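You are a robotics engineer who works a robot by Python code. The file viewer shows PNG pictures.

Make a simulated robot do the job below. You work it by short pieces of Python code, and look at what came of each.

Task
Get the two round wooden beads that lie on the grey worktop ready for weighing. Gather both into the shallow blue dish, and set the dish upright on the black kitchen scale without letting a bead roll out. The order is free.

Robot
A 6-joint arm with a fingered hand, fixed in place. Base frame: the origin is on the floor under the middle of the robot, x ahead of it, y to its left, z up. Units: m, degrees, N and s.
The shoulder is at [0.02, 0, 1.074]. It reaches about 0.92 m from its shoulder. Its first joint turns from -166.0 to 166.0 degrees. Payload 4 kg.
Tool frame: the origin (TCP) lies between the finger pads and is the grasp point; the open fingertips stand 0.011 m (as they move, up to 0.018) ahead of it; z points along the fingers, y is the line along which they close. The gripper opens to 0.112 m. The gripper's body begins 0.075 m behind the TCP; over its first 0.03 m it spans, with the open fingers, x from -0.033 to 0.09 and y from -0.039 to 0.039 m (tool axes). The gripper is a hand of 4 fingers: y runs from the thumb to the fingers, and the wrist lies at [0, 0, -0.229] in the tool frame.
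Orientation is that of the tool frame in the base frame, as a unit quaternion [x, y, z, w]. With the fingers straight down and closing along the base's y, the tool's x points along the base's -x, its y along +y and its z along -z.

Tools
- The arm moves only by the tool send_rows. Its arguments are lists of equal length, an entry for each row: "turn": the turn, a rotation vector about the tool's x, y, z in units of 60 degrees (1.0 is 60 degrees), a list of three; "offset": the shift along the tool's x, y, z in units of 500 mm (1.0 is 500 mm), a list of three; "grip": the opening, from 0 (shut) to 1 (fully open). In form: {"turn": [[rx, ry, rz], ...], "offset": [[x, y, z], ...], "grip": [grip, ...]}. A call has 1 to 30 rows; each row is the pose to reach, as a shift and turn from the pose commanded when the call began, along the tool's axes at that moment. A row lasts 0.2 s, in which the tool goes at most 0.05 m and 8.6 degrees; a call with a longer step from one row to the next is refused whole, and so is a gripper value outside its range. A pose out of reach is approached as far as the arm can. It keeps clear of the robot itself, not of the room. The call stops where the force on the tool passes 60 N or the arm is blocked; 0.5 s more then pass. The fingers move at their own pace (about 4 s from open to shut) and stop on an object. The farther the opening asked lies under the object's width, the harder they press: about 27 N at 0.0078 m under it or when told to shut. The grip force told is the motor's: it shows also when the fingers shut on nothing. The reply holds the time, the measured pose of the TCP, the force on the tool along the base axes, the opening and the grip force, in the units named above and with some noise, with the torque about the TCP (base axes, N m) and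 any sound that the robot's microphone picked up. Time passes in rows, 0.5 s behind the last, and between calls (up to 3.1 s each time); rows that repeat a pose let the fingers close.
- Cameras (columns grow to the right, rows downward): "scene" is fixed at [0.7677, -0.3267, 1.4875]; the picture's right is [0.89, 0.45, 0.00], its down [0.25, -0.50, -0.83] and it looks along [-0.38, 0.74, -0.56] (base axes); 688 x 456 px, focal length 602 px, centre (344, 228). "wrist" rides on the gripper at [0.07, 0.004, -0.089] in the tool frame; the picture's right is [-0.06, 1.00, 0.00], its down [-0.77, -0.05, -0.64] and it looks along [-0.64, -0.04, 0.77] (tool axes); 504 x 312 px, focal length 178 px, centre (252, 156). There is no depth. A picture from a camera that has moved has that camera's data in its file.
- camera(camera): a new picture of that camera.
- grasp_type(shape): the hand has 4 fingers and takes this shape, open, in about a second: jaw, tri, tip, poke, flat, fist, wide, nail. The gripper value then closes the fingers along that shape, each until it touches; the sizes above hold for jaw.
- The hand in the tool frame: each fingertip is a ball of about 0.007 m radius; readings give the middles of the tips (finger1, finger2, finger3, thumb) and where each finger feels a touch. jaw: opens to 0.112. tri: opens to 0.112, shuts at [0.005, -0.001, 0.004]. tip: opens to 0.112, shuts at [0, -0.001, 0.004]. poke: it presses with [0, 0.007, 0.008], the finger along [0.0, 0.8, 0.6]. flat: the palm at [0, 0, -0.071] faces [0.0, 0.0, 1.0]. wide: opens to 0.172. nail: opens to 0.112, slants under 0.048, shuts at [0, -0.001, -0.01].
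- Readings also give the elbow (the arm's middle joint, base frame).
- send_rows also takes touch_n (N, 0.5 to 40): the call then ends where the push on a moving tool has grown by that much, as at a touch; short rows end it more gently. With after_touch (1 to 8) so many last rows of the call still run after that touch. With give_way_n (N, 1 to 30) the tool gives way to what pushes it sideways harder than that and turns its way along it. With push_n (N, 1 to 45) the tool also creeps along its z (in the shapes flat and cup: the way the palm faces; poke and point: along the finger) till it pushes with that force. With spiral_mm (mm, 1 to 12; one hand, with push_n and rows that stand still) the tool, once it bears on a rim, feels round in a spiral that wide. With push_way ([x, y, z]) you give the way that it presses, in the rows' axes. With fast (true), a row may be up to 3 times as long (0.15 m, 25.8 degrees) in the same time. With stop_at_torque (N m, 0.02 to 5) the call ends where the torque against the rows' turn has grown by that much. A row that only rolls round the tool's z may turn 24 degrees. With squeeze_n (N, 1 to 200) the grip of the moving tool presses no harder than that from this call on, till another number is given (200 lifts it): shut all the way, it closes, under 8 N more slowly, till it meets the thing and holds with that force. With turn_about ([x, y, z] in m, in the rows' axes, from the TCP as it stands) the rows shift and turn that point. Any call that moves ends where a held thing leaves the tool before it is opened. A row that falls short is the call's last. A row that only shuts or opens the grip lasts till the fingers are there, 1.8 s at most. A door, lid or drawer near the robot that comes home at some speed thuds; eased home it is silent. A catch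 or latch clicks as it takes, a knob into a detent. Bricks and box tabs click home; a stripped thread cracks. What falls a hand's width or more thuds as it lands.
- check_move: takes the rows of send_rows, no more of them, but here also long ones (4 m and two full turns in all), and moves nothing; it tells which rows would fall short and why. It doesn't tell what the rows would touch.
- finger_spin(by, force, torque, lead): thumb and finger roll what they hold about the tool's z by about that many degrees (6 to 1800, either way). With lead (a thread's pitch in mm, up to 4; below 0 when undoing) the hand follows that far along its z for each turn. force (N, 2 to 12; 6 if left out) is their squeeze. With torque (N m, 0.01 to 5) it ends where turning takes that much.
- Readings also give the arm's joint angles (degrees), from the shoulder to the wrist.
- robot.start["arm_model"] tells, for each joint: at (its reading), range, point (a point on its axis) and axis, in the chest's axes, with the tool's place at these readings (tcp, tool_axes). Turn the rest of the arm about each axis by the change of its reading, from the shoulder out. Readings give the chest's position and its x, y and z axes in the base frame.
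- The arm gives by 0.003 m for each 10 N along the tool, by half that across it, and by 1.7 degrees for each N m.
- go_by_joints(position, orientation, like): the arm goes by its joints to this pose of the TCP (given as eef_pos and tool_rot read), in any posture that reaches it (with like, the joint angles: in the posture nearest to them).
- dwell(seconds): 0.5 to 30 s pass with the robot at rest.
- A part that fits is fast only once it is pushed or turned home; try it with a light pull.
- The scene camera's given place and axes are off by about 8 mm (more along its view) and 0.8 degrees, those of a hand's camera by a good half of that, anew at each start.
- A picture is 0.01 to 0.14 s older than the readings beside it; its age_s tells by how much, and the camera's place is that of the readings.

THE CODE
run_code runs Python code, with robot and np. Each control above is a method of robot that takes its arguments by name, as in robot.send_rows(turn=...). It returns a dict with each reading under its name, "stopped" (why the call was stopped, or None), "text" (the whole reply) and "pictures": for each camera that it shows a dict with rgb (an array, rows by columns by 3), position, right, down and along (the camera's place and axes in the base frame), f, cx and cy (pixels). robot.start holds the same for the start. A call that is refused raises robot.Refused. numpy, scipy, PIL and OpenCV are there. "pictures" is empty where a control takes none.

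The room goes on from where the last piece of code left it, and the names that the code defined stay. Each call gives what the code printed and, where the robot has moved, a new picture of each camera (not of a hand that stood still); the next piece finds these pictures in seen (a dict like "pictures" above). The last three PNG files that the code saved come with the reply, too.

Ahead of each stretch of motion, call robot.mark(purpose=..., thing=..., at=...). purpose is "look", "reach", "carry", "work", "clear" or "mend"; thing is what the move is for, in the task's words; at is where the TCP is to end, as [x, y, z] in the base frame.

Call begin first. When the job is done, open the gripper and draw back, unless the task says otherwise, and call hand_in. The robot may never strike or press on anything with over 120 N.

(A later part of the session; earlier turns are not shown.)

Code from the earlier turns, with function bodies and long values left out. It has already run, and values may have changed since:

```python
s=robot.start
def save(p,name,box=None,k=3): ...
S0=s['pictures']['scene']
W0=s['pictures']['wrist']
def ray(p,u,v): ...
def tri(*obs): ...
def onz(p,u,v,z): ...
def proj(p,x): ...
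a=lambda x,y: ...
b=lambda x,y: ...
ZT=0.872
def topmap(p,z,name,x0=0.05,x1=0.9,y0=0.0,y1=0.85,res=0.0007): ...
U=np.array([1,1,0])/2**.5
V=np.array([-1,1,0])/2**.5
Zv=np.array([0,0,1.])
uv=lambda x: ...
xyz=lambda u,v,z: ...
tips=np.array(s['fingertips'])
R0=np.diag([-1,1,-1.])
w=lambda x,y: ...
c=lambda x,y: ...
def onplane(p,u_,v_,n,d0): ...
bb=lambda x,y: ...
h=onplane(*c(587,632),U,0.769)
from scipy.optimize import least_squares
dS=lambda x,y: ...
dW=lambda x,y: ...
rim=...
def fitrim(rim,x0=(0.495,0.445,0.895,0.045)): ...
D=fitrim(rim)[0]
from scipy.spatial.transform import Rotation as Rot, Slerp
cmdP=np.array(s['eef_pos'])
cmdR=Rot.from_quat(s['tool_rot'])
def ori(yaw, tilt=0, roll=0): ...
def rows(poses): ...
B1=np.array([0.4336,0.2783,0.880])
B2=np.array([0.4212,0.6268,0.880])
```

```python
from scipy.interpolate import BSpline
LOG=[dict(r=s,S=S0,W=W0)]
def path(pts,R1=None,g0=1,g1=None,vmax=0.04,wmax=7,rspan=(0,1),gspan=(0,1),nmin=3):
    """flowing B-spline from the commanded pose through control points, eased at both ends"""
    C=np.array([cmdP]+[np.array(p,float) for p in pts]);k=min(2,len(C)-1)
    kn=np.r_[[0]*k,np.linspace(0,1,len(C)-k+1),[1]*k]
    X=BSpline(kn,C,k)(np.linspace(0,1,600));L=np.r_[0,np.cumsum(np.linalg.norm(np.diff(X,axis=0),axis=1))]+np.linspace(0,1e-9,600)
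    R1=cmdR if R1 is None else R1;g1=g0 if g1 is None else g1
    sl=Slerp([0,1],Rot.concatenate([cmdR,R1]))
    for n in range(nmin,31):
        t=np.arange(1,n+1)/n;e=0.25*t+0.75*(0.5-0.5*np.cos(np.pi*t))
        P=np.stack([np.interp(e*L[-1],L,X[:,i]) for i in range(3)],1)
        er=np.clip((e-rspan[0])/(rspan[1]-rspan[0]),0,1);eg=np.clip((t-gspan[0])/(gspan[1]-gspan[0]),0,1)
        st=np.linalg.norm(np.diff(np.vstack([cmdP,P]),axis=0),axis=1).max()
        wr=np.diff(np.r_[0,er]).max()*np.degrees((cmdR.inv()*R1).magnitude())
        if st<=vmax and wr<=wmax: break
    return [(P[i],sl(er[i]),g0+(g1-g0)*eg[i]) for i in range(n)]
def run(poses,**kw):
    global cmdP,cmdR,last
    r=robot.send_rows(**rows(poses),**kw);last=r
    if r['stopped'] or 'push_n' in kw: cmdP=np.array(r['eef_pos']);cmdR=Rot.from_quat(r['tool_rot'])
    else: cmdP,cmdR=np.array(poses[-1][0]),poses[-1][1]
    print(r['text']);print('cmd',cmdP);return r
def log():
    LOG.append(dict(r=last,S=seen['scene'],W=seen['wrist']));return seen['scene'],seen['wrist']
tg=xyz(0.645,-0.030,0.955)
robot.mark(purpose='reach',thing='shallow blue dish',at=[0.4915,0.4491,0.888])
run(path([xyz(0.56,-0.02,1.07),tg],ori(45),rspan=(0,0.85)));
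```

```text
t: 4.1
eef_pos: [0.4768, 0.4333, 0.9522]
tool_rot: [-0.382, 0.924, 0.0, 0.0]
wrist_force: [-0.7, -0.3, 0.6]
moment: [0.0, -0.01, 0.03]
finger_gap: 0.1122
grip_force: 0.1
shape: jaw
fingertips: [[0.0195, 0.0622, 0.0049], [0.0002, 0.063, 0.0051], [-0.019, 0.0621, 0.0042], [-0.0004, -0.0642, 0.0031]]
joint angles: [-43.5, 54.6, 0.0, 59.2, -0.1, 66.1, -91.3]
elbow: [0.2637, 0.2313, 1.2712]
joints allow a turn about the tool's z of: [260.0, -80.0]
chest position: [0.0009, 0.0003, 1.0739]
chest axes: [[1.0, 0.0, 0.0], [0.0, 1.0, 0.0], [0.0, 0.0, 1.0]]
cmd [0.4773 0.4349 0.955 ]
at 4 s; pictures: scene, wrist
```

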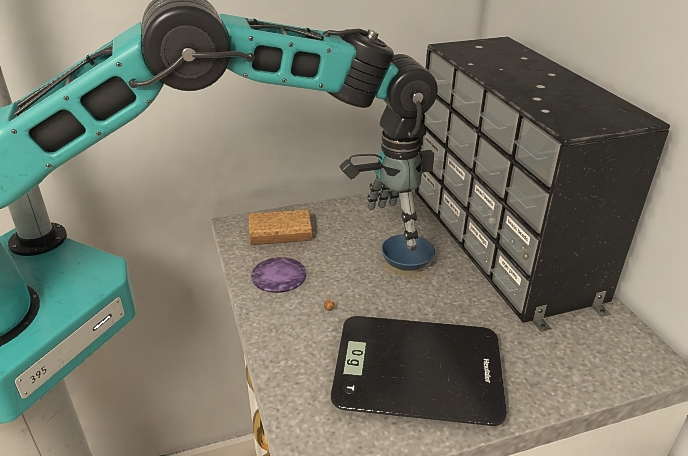

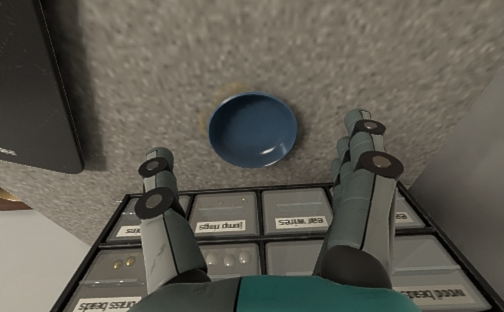

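```python
S1,W1=log()
print({k:v for k,v in W1.items() if k!='rgb'})
save(W1,'a.png',(130,70,400,220),5)
save(S1,'b.png',(320,110,470,280),8)
R=Rot.from_quat(last['tool_rot'])
for t in last['fingertips']:
    w_=np.array(last['eef_pos'])+R.apply(t)
    print(w_,(proj(S1,w_)-[320,110])*8,(proj(W1,w_)-[130,70])*5)
```

```text
{'position': array([0.4226, 0.3858, 1.0419]), 'right': array([-0.6606,  0.7508,  0.0003]), 'down': array([0.5752, 0.5058, 0.6429]), 'along': array([ 0.4825,  0.4248, -0.7659]), 'f': 178.1, 'cx': 252.0, 'cy': 156.0, 'age_s': 0.043}
[0.4191 0.4636 0.9473] [421.1604 780.8622] [1130.7541  228.2712]
[0.4322 0.4778 0.9471] [505.165  764.9306] [1090.1001  361.6592]
[0.4464 0.4907 0.948 ] [591.0142 748.8452] [1048.4228  474.3615]
[0.5224 0.3881 0.9491] [ 746.8418 1089.6365] [134.3108 422.0745]
at 4 s; pictures: a.png, b.png
```

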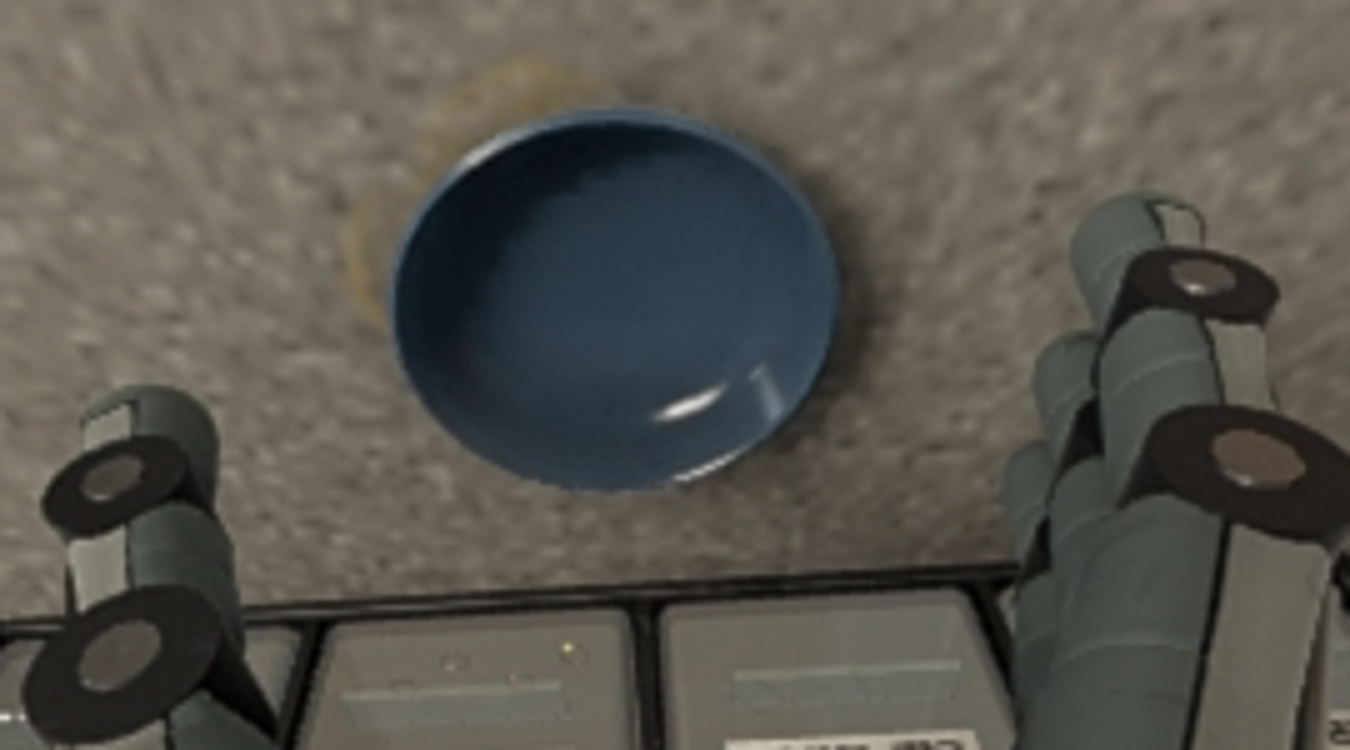

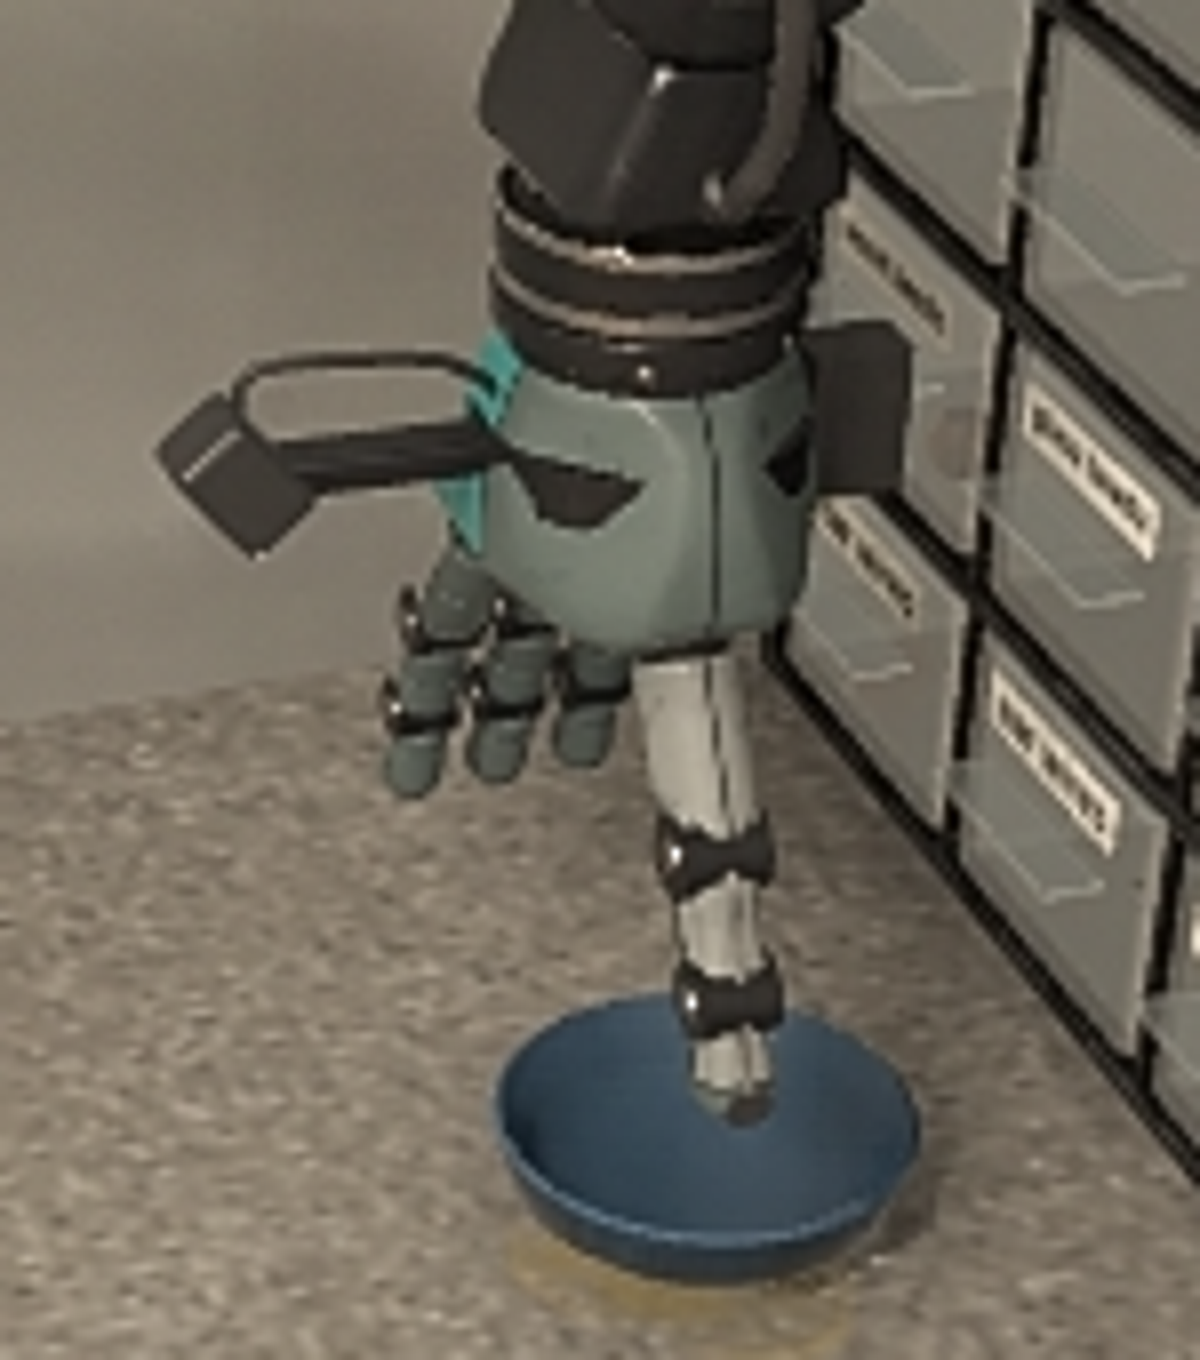

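```python
def still(cam,n=4):
    rs=[robot.camera(camera=cam) for _ in range(n)]
    ps=[r['pictures'][cam] for r in rs];p=dict(ps[0])
    p['rgb']=np.mean([np.asarray(q['rgb'],float) for q in ps],0)
    for k in('position','right','down','along'):p[k]=np.mean([q[k] for q in ps],0)
    return p,rs
W1,rs=still('wrist');print([r['pictures']['wrist']['position'] for r in rs]);print(rs[0]['text'])
save(W1,'a.png',(320,100,400,190),14)
save(W1,'b.png',(125,135,190,190),14)
save(W1,'c.png',None,3)
```

```text
[array([0.4226, 0.3858, 1.0419]), array([0.4226, 0.3858, 1.0419]), array([0.4226, 0.3858, 1.0419]), array([0.4226, 0.3858, 1.0419])]
taken
at 4 s; pictures: a.png, b.png, c.png
```

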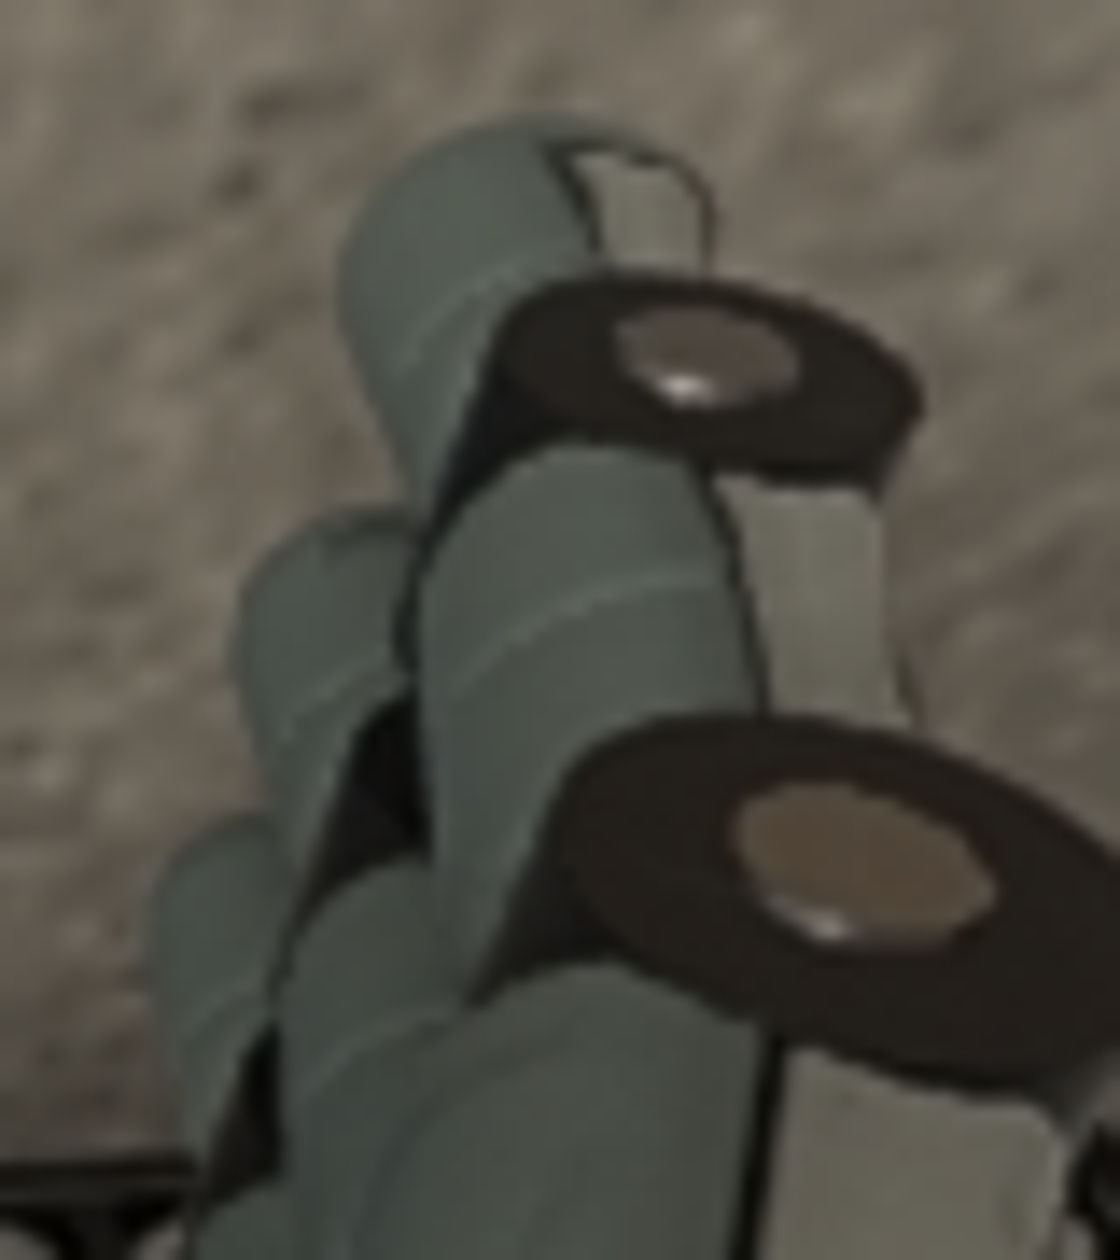

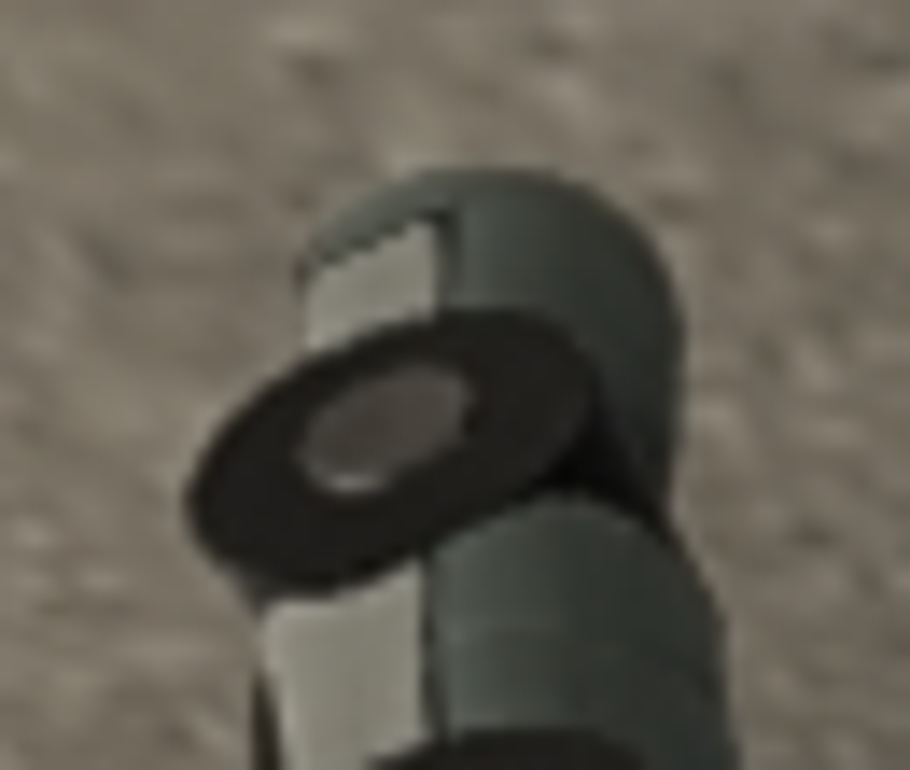

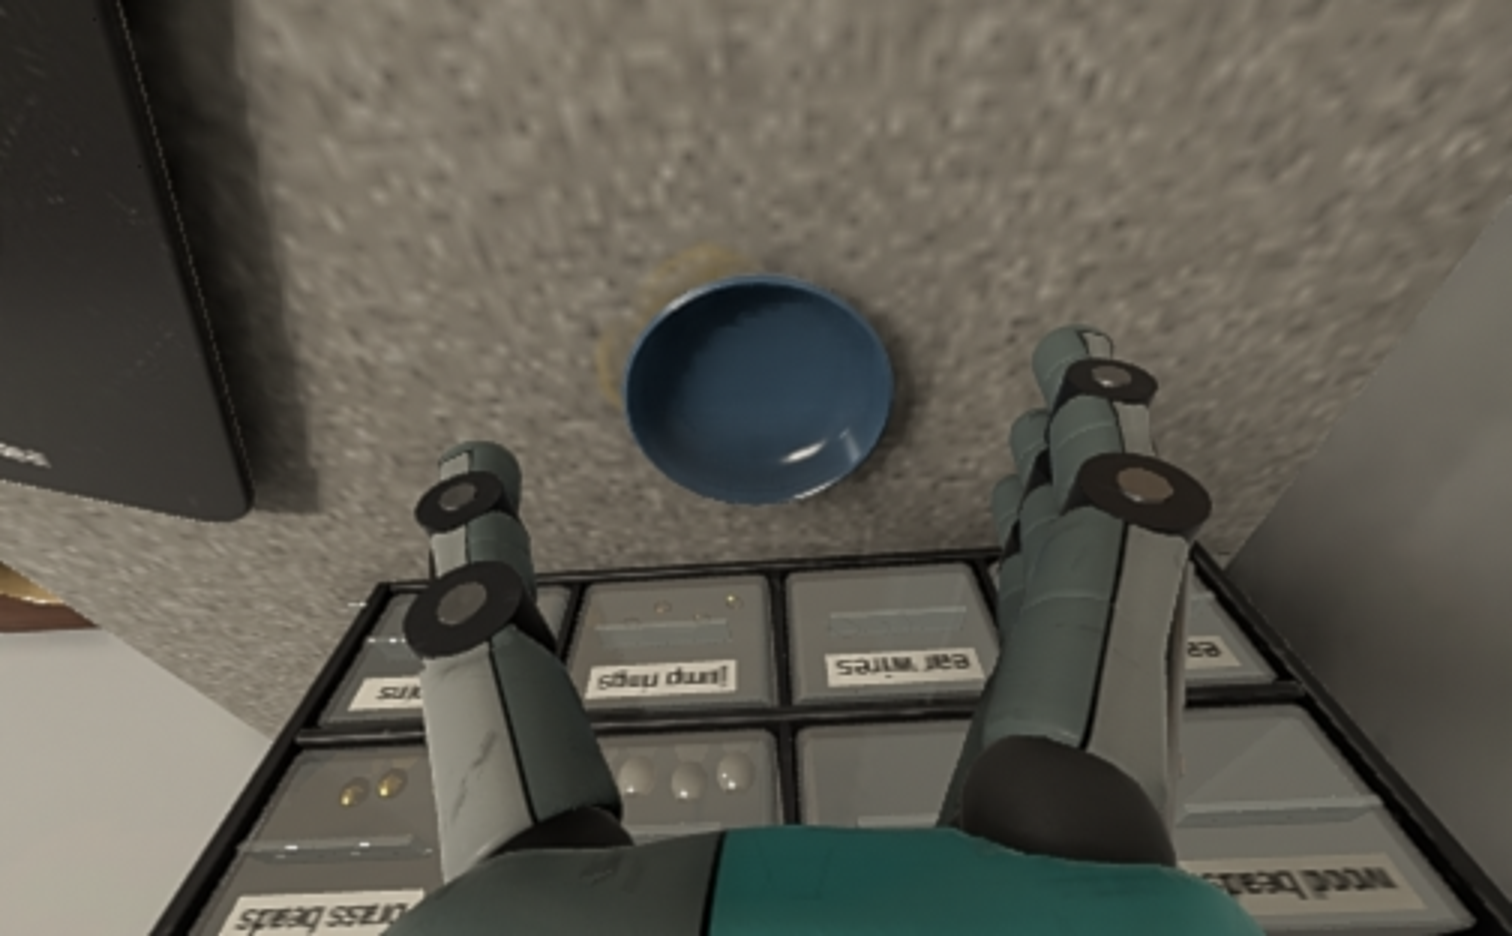

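```python
def corr(p,x):
    x=x[:6] if p['f']>400 else x[6:12]
    M=np.stack([p['right'],p['down'],p['along']],1);q=dict(p)
    q['position']=p['position']+M@x[:3];M=M@Rot.from_rotvec(x[3:6]).as_matrix()
    q['right'],q['down'],q['along']=M.T;return q
def tipw(r,i,t=None):
    return np.array(r['eef_pos'])+Rot.from_quat(r['tool_rot']).apply(r['fingertips'][i] if t is None else t)
r0,r1=LOG[0]['r'],LOG[1]['r']
fa=lambda x,y:(W1,320+x/14,100+y/14);fb=lambda x,y:(W1,125+x/14,135+y/14);fc=lambda x,y:(W1,x/3,y/3);f5=lambda x,y:(W1,130+x/5,70+y/5)
SIL=[(tipw(r1,0),0,[fa(*q) for q in [(338,275),(370,195),(440,138),(540,114),(630,132)]]),
     (tipw(r1,1),0,[fa(*q) for q in [(233,645),(255,575),(310,525),(380,508)]]),
     (tipw(r1,2),0,[fa(*q) for q in [(148,935),(170,865),(235,817)]]),
     (tipw(r1,3),1,[fb(*q) for q in [(310,245),(390,187),(480,168),(580,188),(655,250),(684,335)]])]
KN=[(tipw(r0,i),(S0,40+x/8,y/8)) for i,(x,y) in enumerate([(840,660),(912,675),(988,688),(452,888)])]+[(tipw(r1,i),(S1,320+x/8,110+y/8)) for i,(x,y) in enumerate([(412,770),(497,754),(582,739),(735,1087)])]
PTS=dict(bead=[a(517,621),b(477,692)],coaster=[a(315,498),b(520,556)],corner=[a(48,274),w(570,778)],cab=[a(1294,688),b(637,882),fc(380,584)],disp=[a(619,832),b(358,792)],T=[a(601,951),b(290,815)],cork1=[a(197,318),b(613,447)],cork2=[a(447,310),b(735,582)],cork3=[a(434,239),b(835,527)],
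  x1=[bb(975,580),fc(785,717)],x2=[c(520,1115),fc(300,738)],br=[c(502,1024),fc(354,793)],pearl=[c(366,882),fc(636,778)],x3=[bb(485,105),fc(1300,690)])
PTS.pop('pearl')
RIM=rim+[f5(*q) for q in [(390,300),(410,220),(470,150),(540,117),(620,105),(700,121),(770,162),(822,225),(839,290),(825,365),(775,432),(700,477),(610,492),(520,474),(445,425),(402,360)]]
def ba(verbose=True):
    names=list(PTS);x0=np.r_[np.zeros(12),0.007,0.008,0.4915,0.449,0.893,0.045,np.concatenate([tri(*PTS[n])[0] for n in names])]
    def f(x):
        cc={};C=lambda p:cc.setdefault(id(p),corr(p,x)) if id(p) not in cc else cc[id(p)]
        r=list(x[:3]/[0.006,0.006,0.012])+list(x[3:6]/0.01)+list(x[6:9]/0.004)+list(x[9:12]/0.007)+[(x[12]-0.007)/0.0005,(x[13]-0.008)/0.0007]
        for X,k,obs in SIL:
            for p,u_,v_ in obs:
                o,d=ray(C(p),u_,v_);r.append((np.linalg.norm(np.cross(X-o,d))-x[12+k])/0.0007)
        for X,(p,u_,v_) in KN:r+=list((proj(C(p),X)-[u_,v_])/0.7)
        for p,u_,v_ in RIM:r.append((np.linalg.norm(onz(C(p),u_,v_,x[16])[:2]-x[14:16])-x[17])/(0.0006 if p is W1 else 0.002 if p is S0 else 0.004))
        for i,n in enumerate(names):
            for p,u_,v_ in PTS[n]:r+=list((proj(C(p),x[18+3*i:21+3*i])-[u_,v_])/0.6)
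        return np.array(r)
    r=least_squares(f,x0,loss='soft_l1',x_scale=0.01);x=r.x
    sd=np.sqrt(np.diag(np.linalg.inv(r.jac.T@r.jac)))
    print('rms',np.sqrt(np.mean(r.fun**2)),'scene',x[:6],'wrist',x[6:12],'r',x[12:14],'dish',x[14:18],sd[14:18])
    P={n:x[18+3*i:21+3*i] for i,n in enumerate(names)}
    if verbose:
        for i,n in enumerate(names):print(n,P[n],sd[18+3*i:21+3*i],[np.round(proj(corr(p,x),P[n])-[u_,v_],1).tolist() for p,u_,v_ in PTS[n]])
    return x,P
X,P=ba()
```

```text
rms 0.6068205508885379 scene [ 0.0027 -0.0061 -0.006  -0.0087 -0.0011 -0.0031] wrist [-0.0025 -0.0028 -0.0019 -0.0033  0.0085  0.0058] r [0.0068 0.0082] dish [0.4957 0.4503 0.8908 0.0452] [0.0005 0.0006 0.001  0.0003]
bead [0.4357 0.2788 0.8766] [0.0014 0.0017 0.0019] [[-0.1, 0.1], [0.2, 0.1]]
coaster [0.3231 0.3122 0.8712] [0.0013 0.0016 0.0017] [[-0.1, 0.1], [0.2, 0.1]]
corner [0.121  0.3982 0.8696] [0.0011 0.0014 0.0015] [[-0.1, 0.0], [0.1, 0.0]]
cab [0.7087 0.3851 0.8715] [0.0013 0.001  0.0015] [[0.2, -0.3], [-0.4, 0.2], [0.0, -0.4]]
disp [0.5235 0.1893 0.8888] [0.0015 0.0017 0.0023] [[-0.0, 0.0], [0.0, 0.0]]
T [0.5425 0.1381 0.8922] [0.0016 0.0017 0.0025] [[0.1, -0.0], [-0.2, -0.1]]
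cork1 [0.2305 0.3645 0.899 ] [0.002  0.003  0.0023] [[-0.6, 0.5], [2.4, 0.7]]
cork2 [0.3233 0.4235 0.8976] [0.0012 0.0016 0.0015] [[0.1, -0.1], [-0.1, -0.1]]
cork3 [0.2891 0.4707 0.897 ] [0.0013 0.0017 0.0016] [[-0.2, 0.2], [0.3, 0.2]]
x1 [0.5674 0.5266 0.9473] [0.0011 0.0014 0.0014] [[-0.2, 2.0], [0.2, 0.4]]
x2 [0.7031 0.3914 0.9474] [0.0012 0.0009 0.0013] [[-0.0, 0.1], [0.0, 0.1]]
br [0.6876 0.4164 0.9657] [0.0012 0.0009 0.0012] [[-0.1, 0.2], [0.1, 0.2]]
x3 [0.4305 0.6519 0.9482] [0.0008 0.0042 0.0019] [[-0.0, -0.0], [-0.0, -0.0]]
at 4 s; pictures: none, as the robot has not moved
```

```python
ZT=0.869
G=np.array([0.4960,0.4512,0.890])
robot.mark(purpose='reach',thing='shallow blue dish',at=G.tolist())
run(path([G+[0,0,0.04],G],vmax=0.018));
run([(G,cmdR,0.68)]*2,squeeze_n=8);
```

```text
t: 5.6
eef_pos: [0.4967, 0.4528, 0.8896]
tool_rot: [-0.382, 0.924, 0.0, 0.0]
wrist_force: [0.2, -0.4, 0.5]
moment: [0.01, -0.03, 0.03]
finger_gap: 0.1122
grip_force: 0.0
shape: jaw
fingertips: [[0.0195, 0.0622, 0.0049], [0.0002, 0.063, 0.0051], [-0.019, 0.0621, 0.0042], [-0.0004, -0.0642, 0.0031]]
joint angles: [-43.5, 64.4, 0.0, 49.9, -0.1, 65.7, -91.3]
elbow: [0.2853, 0.2523, 1.2095]
joints allow a turn about the tool's z of: [260.0, -80.0]
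chest position: [0.0009, 0.0003, 1.0739]
chest axes: [[1.0, 0.0, 0.0], [0.0, 1.0, 0.0], [0.0, 0.0, 1.0]]
cmd [0.496  0.4512 0.89  ]
t: 7.3
eef_pos: [0.4967, 0.4529, 0.89]
tool_rot: [-0.382, 0.924, 0.0, 0.0]
wrist_force: [0.8, -1.0, 0.2]
mean force: [0.03, 0.0, 0.16]
moment: [-0.03, -0.01, 0.01]
finger_gap: 0.078
grip_force: 7.4
shape: jaw
fingertips: [[0.0188, 0.0427, 0.0053], [-0.0001, 0.0456, 0.0036], [-0.0196, 0.0409, 0.0044], [0.0003, -0.0507, 0.0035]]
touch: [[0.0187, 0.038, 0.0025], [-0.0009, 0.0426, 0.0015], [-0.0162, 0.0364, 0.0032], [0.0013, -0.0449, -0.0022]]
joint angles: [-43.5, 64.3, 0.0, 50.0, 0.0, 65.6, -91.4]
elbow: [0.2853, 0.2523, 1.2095]
joints allow a turn about the tool's z of: [260.0, -80.0]
chest position: [0.0009, 0.0003, 1.0739]
chest axes: [[1.0, 0.0, 0.0], [0.0, 1.0, 0.0], [0.0, 0.0, 1.0]]
cmd [0.496  0.4512 0.89  ]
at 7 s; pictures: scene, wrist
```

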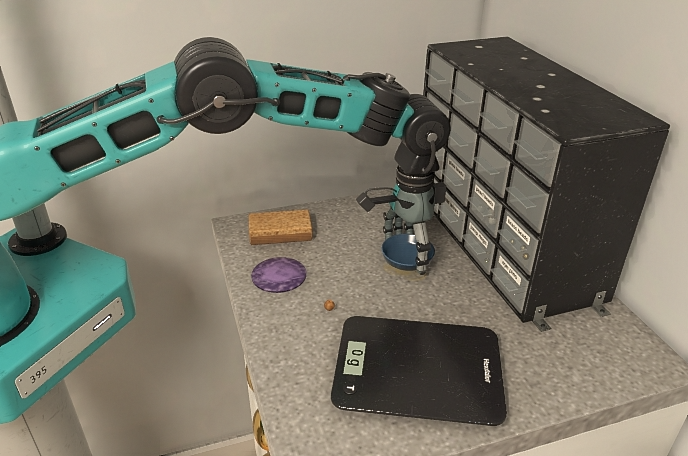

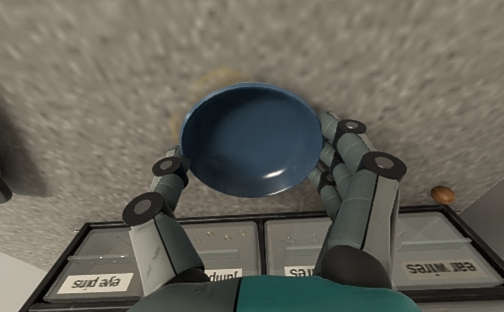

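```python
S2,W2=log();r2=last
save(W2,'a.png',(130,60,400,230),5)
save(S2,'b.png',(360,190,460,290),12)
save(W2,'c.png',(400,160,490,240),12)
```

```text
at 7 s; pictures: a.png, b.png, c.png
```

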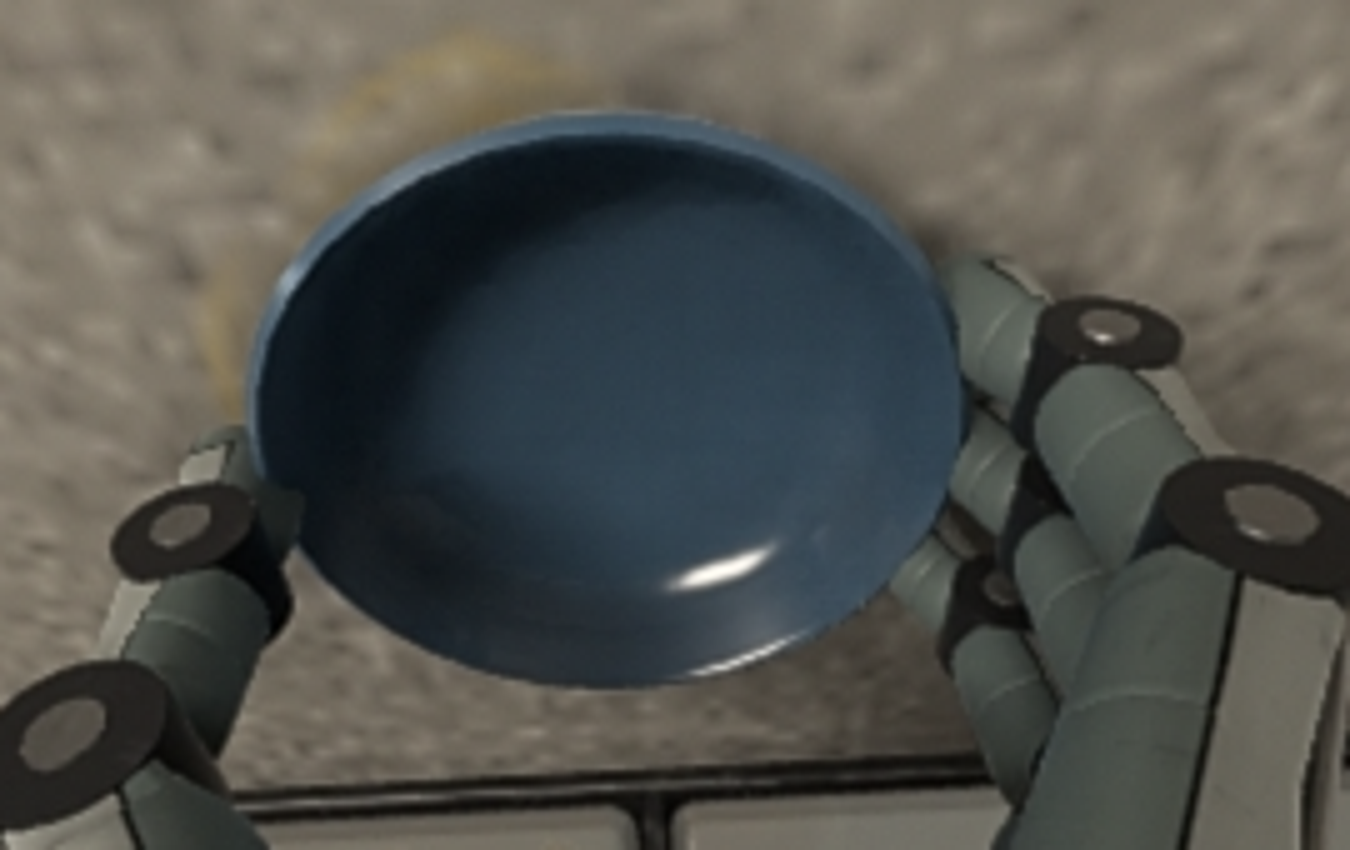

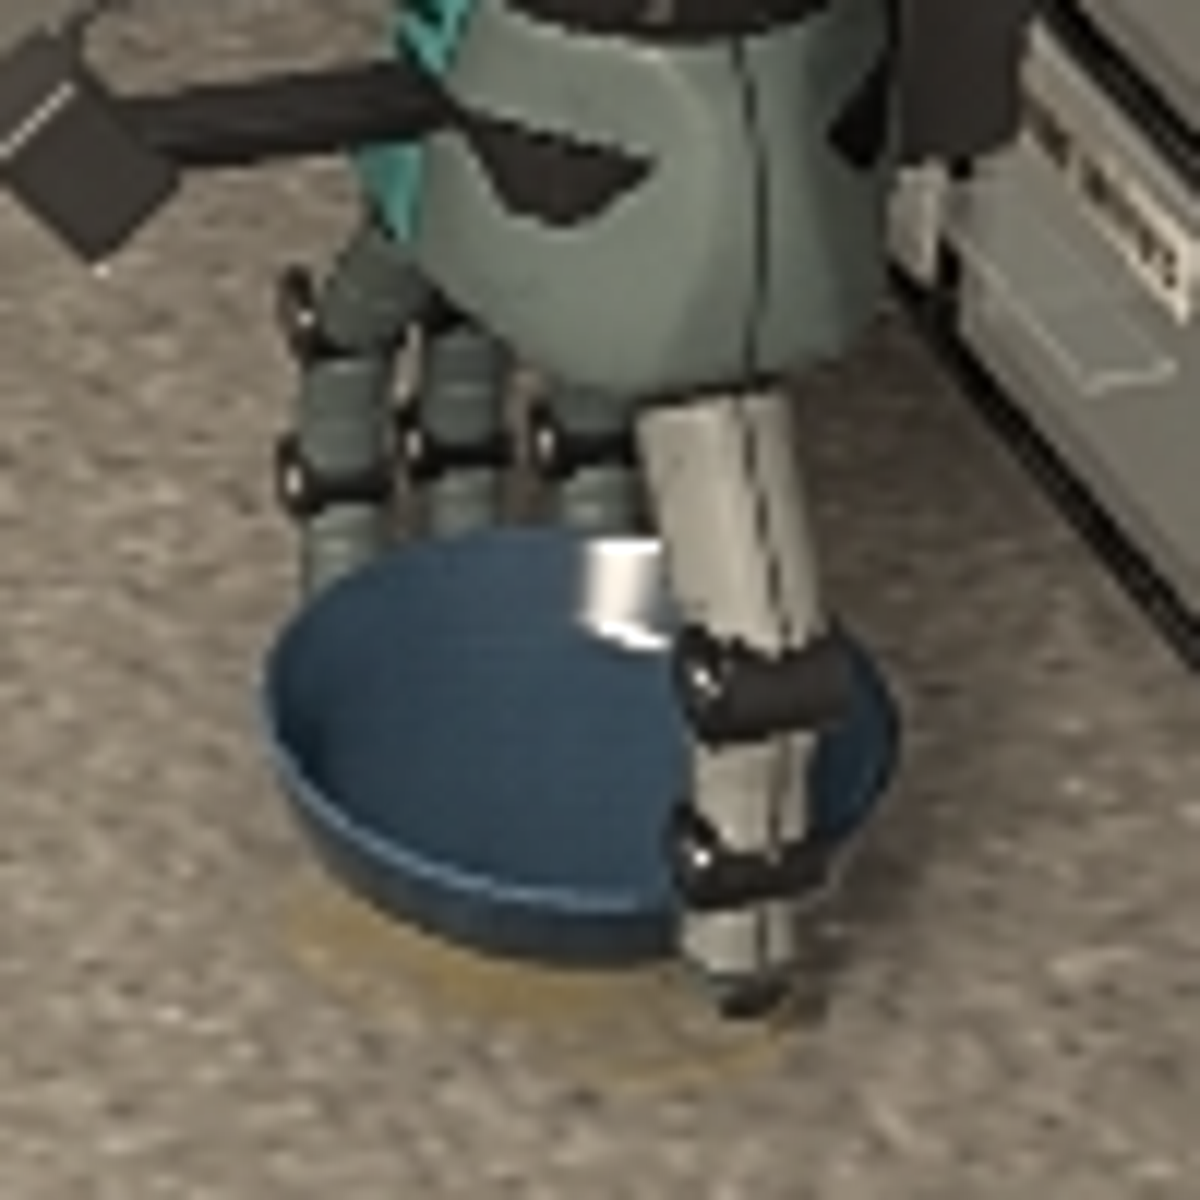

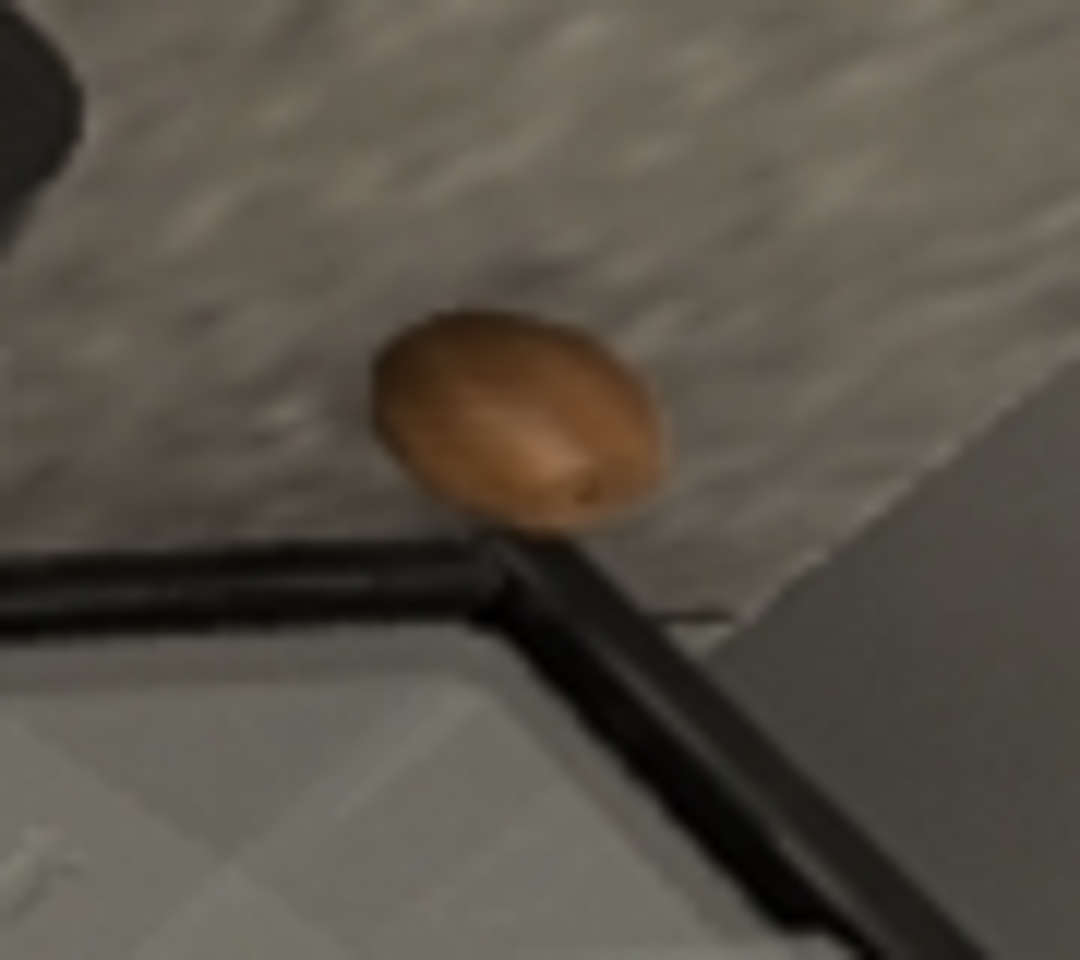

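```python
PTS['bead2']=[bb(380,479),(W2,400+520/12,160+422/12)]
X,P=ba(False);print(P['bead2'],uv(P['bead2']),P['bead'],P['disp'])
Sc=corr(S0,X);W2c=corr(W2,X)
obs=[(W2c,130+x/5,60+y/5) for x,y in [(246,410),(275,290),(360,192),(480,130),(610,110),(740,128),(860,188),(940,285),(968,400),(940,515),(860,605),(750,665),(620,688),(480,668),(370,615)]]+[(Sc,360+x/12,190+y/12) for x,y in [(262,700),(310,605),(400,550),(520,528),(902,735),(880,660),(600,910),(450,885),(330,815)]]
def fit3(obs,x0):
    def f(x):
        n=np.array([x[3],x[4],1]);n/=np.linalg.norm(n)
        return [(np.linalg.norm(onplane(*o,n,n@x[:3])-x[:3])-0.0452)*(1 if o[0]['f']<400 else 0.3) for o in obs]
    r=least_squares(f,np.r_[x0,0,0]);return r.x[:3],np.degrees(r.x[3:]),np.std(r.fun)
print(fit3(obs,X[14:17]))
cs=np.array([onz(Sc,*a(*q)[1:],0.889) for q in [(590,660),(1190,712),(1230,1108),(515,1030)]]);print(cs,cs.mean(0))
```

```text
rms 0.601918632667782 scene [ 0.0031 -0.0055 -0.0057 -0.0081 -0.0015 -0.0032] wrist [-0.0025 -0.0029 -0.0018 -0.0035  0.0085  0.0057] r [0.0068 0.0082] dish [0.4956 0.4502 0.8909 0.0451] [0.0005 0.0006 0.001  0.0003]
[0.4244 0.6246 0.8777] [0.7417 0.1416 0.8777] [0.4358 0.2788 0.8767] [0.5236 0.1893 0.8889]
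(array([0.4961, 0.4505, 0.8908]), array([ 0.0914, -0.246 ]), np.float64(0.0001590181090481796))
[[0.4765 0.2604 0.889 ]
 [0.68   0.3348 0.889 ]
 [0.7364 0.1734 0.889 ]
 [0.5317 0.1004 0.889 ]] [0.6061 0.2173 0.889 ]
at 7 s; pictures: none, as the robot has not moved
```

```python
DP=np.array([0.613,0.220,0.910])
robot.mark(purpose='carry',thing='shallow blue dish',at=DP.tolist())
run(path([G+[-0.003,-0.003,0.065],DP+[0,0,0.06],DP+[0,0,0.012]],ori(25),g0=0.68,vmax=0.032,rspan=(0.2,0.9)));
if not last['stopped'] and last['grip_force']>3:
    run([(DP+[0,0,0.012-0.003*i],cmdR,0.68) for i in range(1,8)],touch_n=1.5);
```

```text
t: 8.8
eef_pos: [0.5258, 0.3877, 0.9523]
tool_rot: [-0.353, 0.936, 0.002, 0.003]
wrist_force: [0.8, -0.3, -0.4]
moment: [0.02, -0.01, 0.0]
finger_gap: 0.0755
grip_force: 0.1
shape: jaw
fingertips: [[0.0186, 0.044, 0.0047], [0.0006, 0.0438, 0.0056], [-0.0193, 0.045, 0.0049], [-0.0002, -0.0454, 0.0034]]
joint angles: [-37.4, 56.0, 0.0, 56.1, -0.4, 67.6, -93.6]
elbow: [0.2932, 0.2077, 1.2617]
joints allow a turn about the tool's z of: [260.0, -80.0]
chest position: [0.0009, 0.0004, 1.0739]
chest axes: [[1.0, 0.0001, 0.0], [-0.0001, 1.0, -0.0001], [0.0, 0.0001, 1.0]]
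stopped in row 6: the held thing left the tool; the commanded pose is now the measured one
cmd [0.5258 0.3877 0.9523]
at 9 s; pictures: scene, wrist
```

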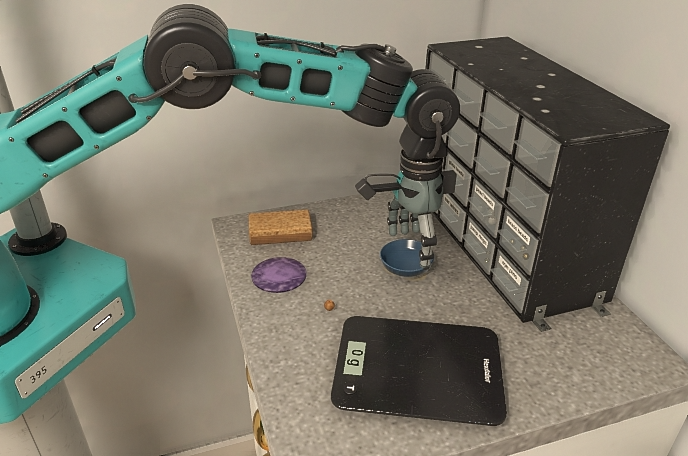

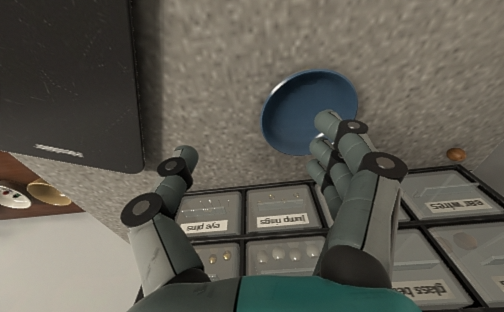

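```python
S3,W3=log();r3=last
W3b,_=still('wrist');S3b,_=still('scene')
print(np.abs(W3b['rgb']-W3['rgb'])[60:160,255:365].mean(),np.abs(W3b['rgb']-W3['rgb'])[0:60,255:365].mean())
save(W3b,'a.png',(240,55,390,175),8)
save(S3b,'b.png',(360,190,460,290),12)
save(W3b,'c.png',(420,130,490,190),12)
```

```text
1.7151893939393938 2.0503914141414143
at 9 s; pictures: a.png, b.png, c.png
```

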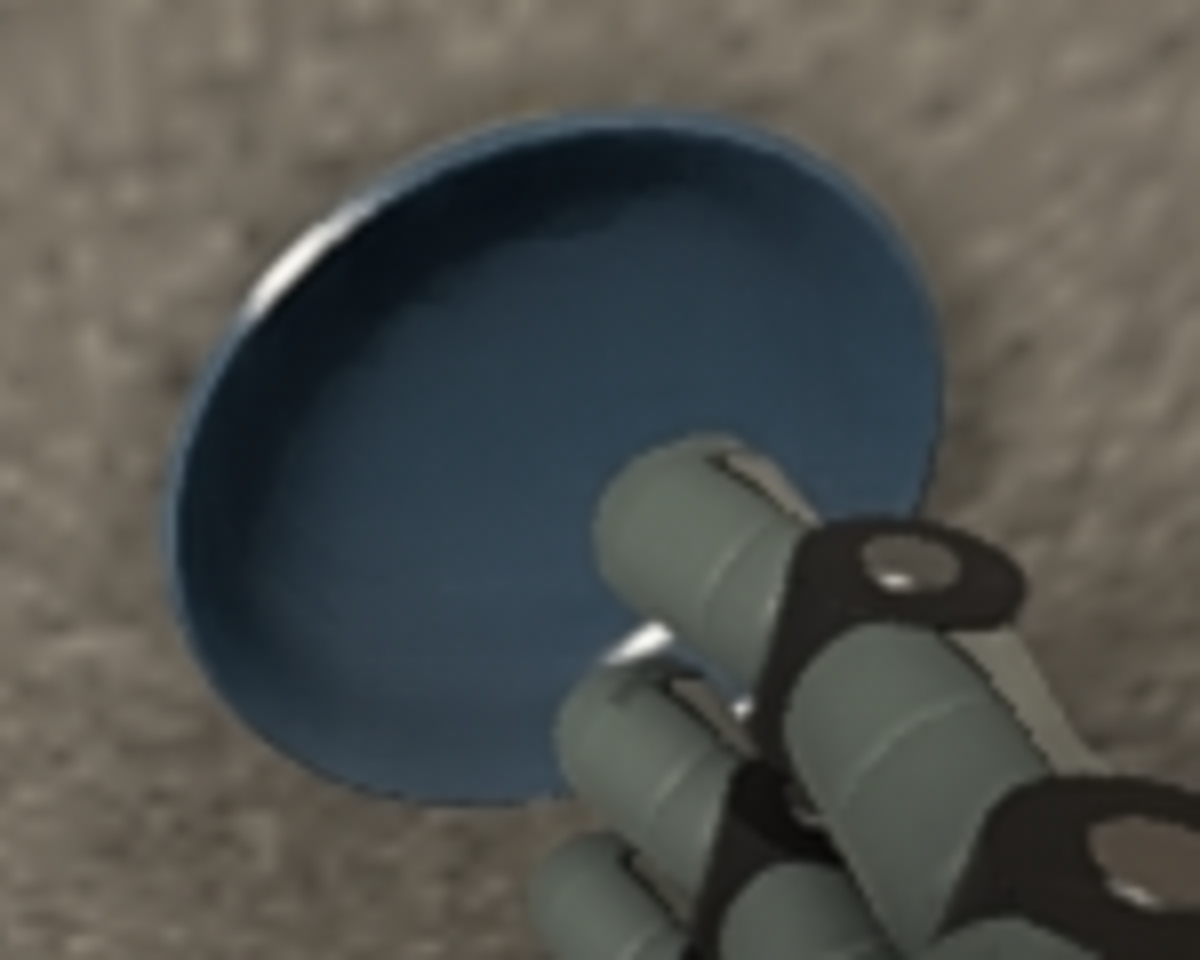

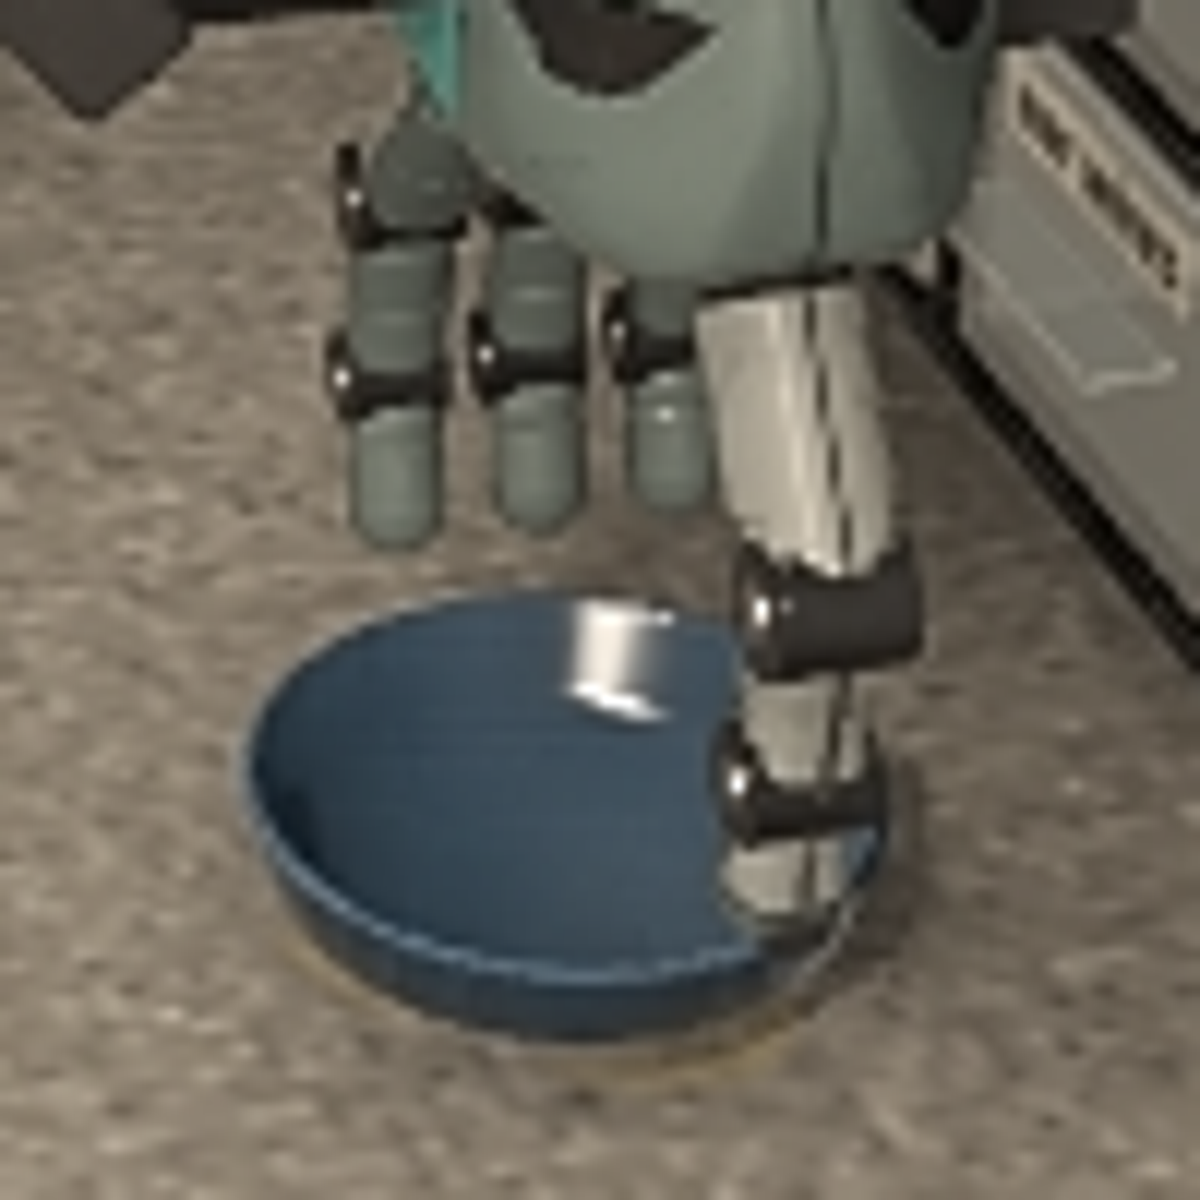

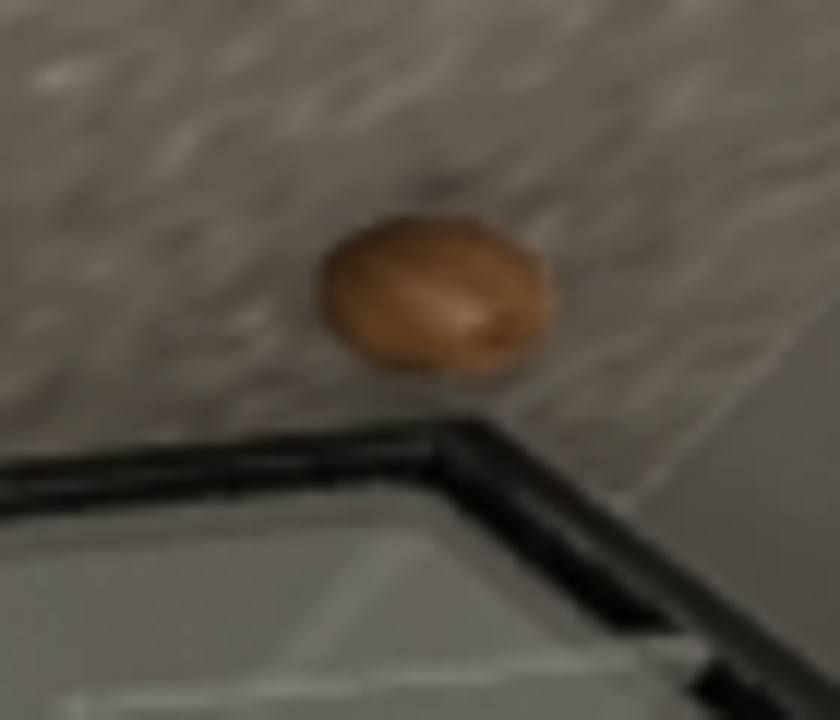

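```python
PTS['bead2'].append((W3b,420+438/12,130+296/12))
PTS['cabL']=[bb(452,425),(W3b,420+478/12,130+416/12)]
KN+=[(tipw(r3,i),(S3b,360+x/12,190+y/12)) for i,(x,y) in enumerate([(395,505),(538,487),(672,468),(785,885)])]
SIL+=[(tipw(r3,0),0,[(W3b,240+x/8,55+y/8) for x,y in [(590,525),(610,480),(660,445),(605,578)]]),(tipw(r3,1),0,[(W3b,240+x/8,55+y/8) for x,y in [(553,730),(575,688),(565,775)]]),(tipw(r3,2),0,[(W3b,240+x/8,55+y/8) for x,y in [(528,890),(555,848)]])]
X,P=ba(False);print(P['bead2'],uv(P['bead2']),P['bead'],P['disp'],uv(P['cabL']))
Sc=corr(S0,X);W3c=corr(W3b,X)
obs=[(W3c,240+x/8,55+y/8) for x,y in [(160,530),(190,395),(280,260),(420,155),(620,105),(770,135),(890,230),(945,370),(930,490),(185,640),(270,745),(400,802),(520,805)]]+[(Sc,360+x/12,190+y/12) for x,y in [(240,770),(290,675),(400,610),(530,590),(890,800),(600,985),(450,962),(320,900)]]
print(fit3(obs,X[14:17]))
```

```text
rms 0.6211992500114434 scene [ 0.0018 -0.0051 -0.0052 -0.0077 -0.0004 -0.0031] wrist [-0.0026 -0.0027 -0.0018 -0.0034  0.0085  0.0066] r [0.0067 0.0081] dish [0.4957 0.4501 0.8912 0.045 ] [0.0005 0.0006 0.0008 0.0003]
[0.4246 0.6238 0.8782] [0.7414 0.1409 0.8782] [0.4355 0.2787 0.8769] [0.5232 0.1891 0.889 ] [0.7682 0.1661 0.8713]
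(array([0.5004, 0.4347, 0.8904]), array([ 0.1808, -0.4033]), np.float64(0.00024200662964908625))
at 9 s; pictures: none, as the robot has not moved
```

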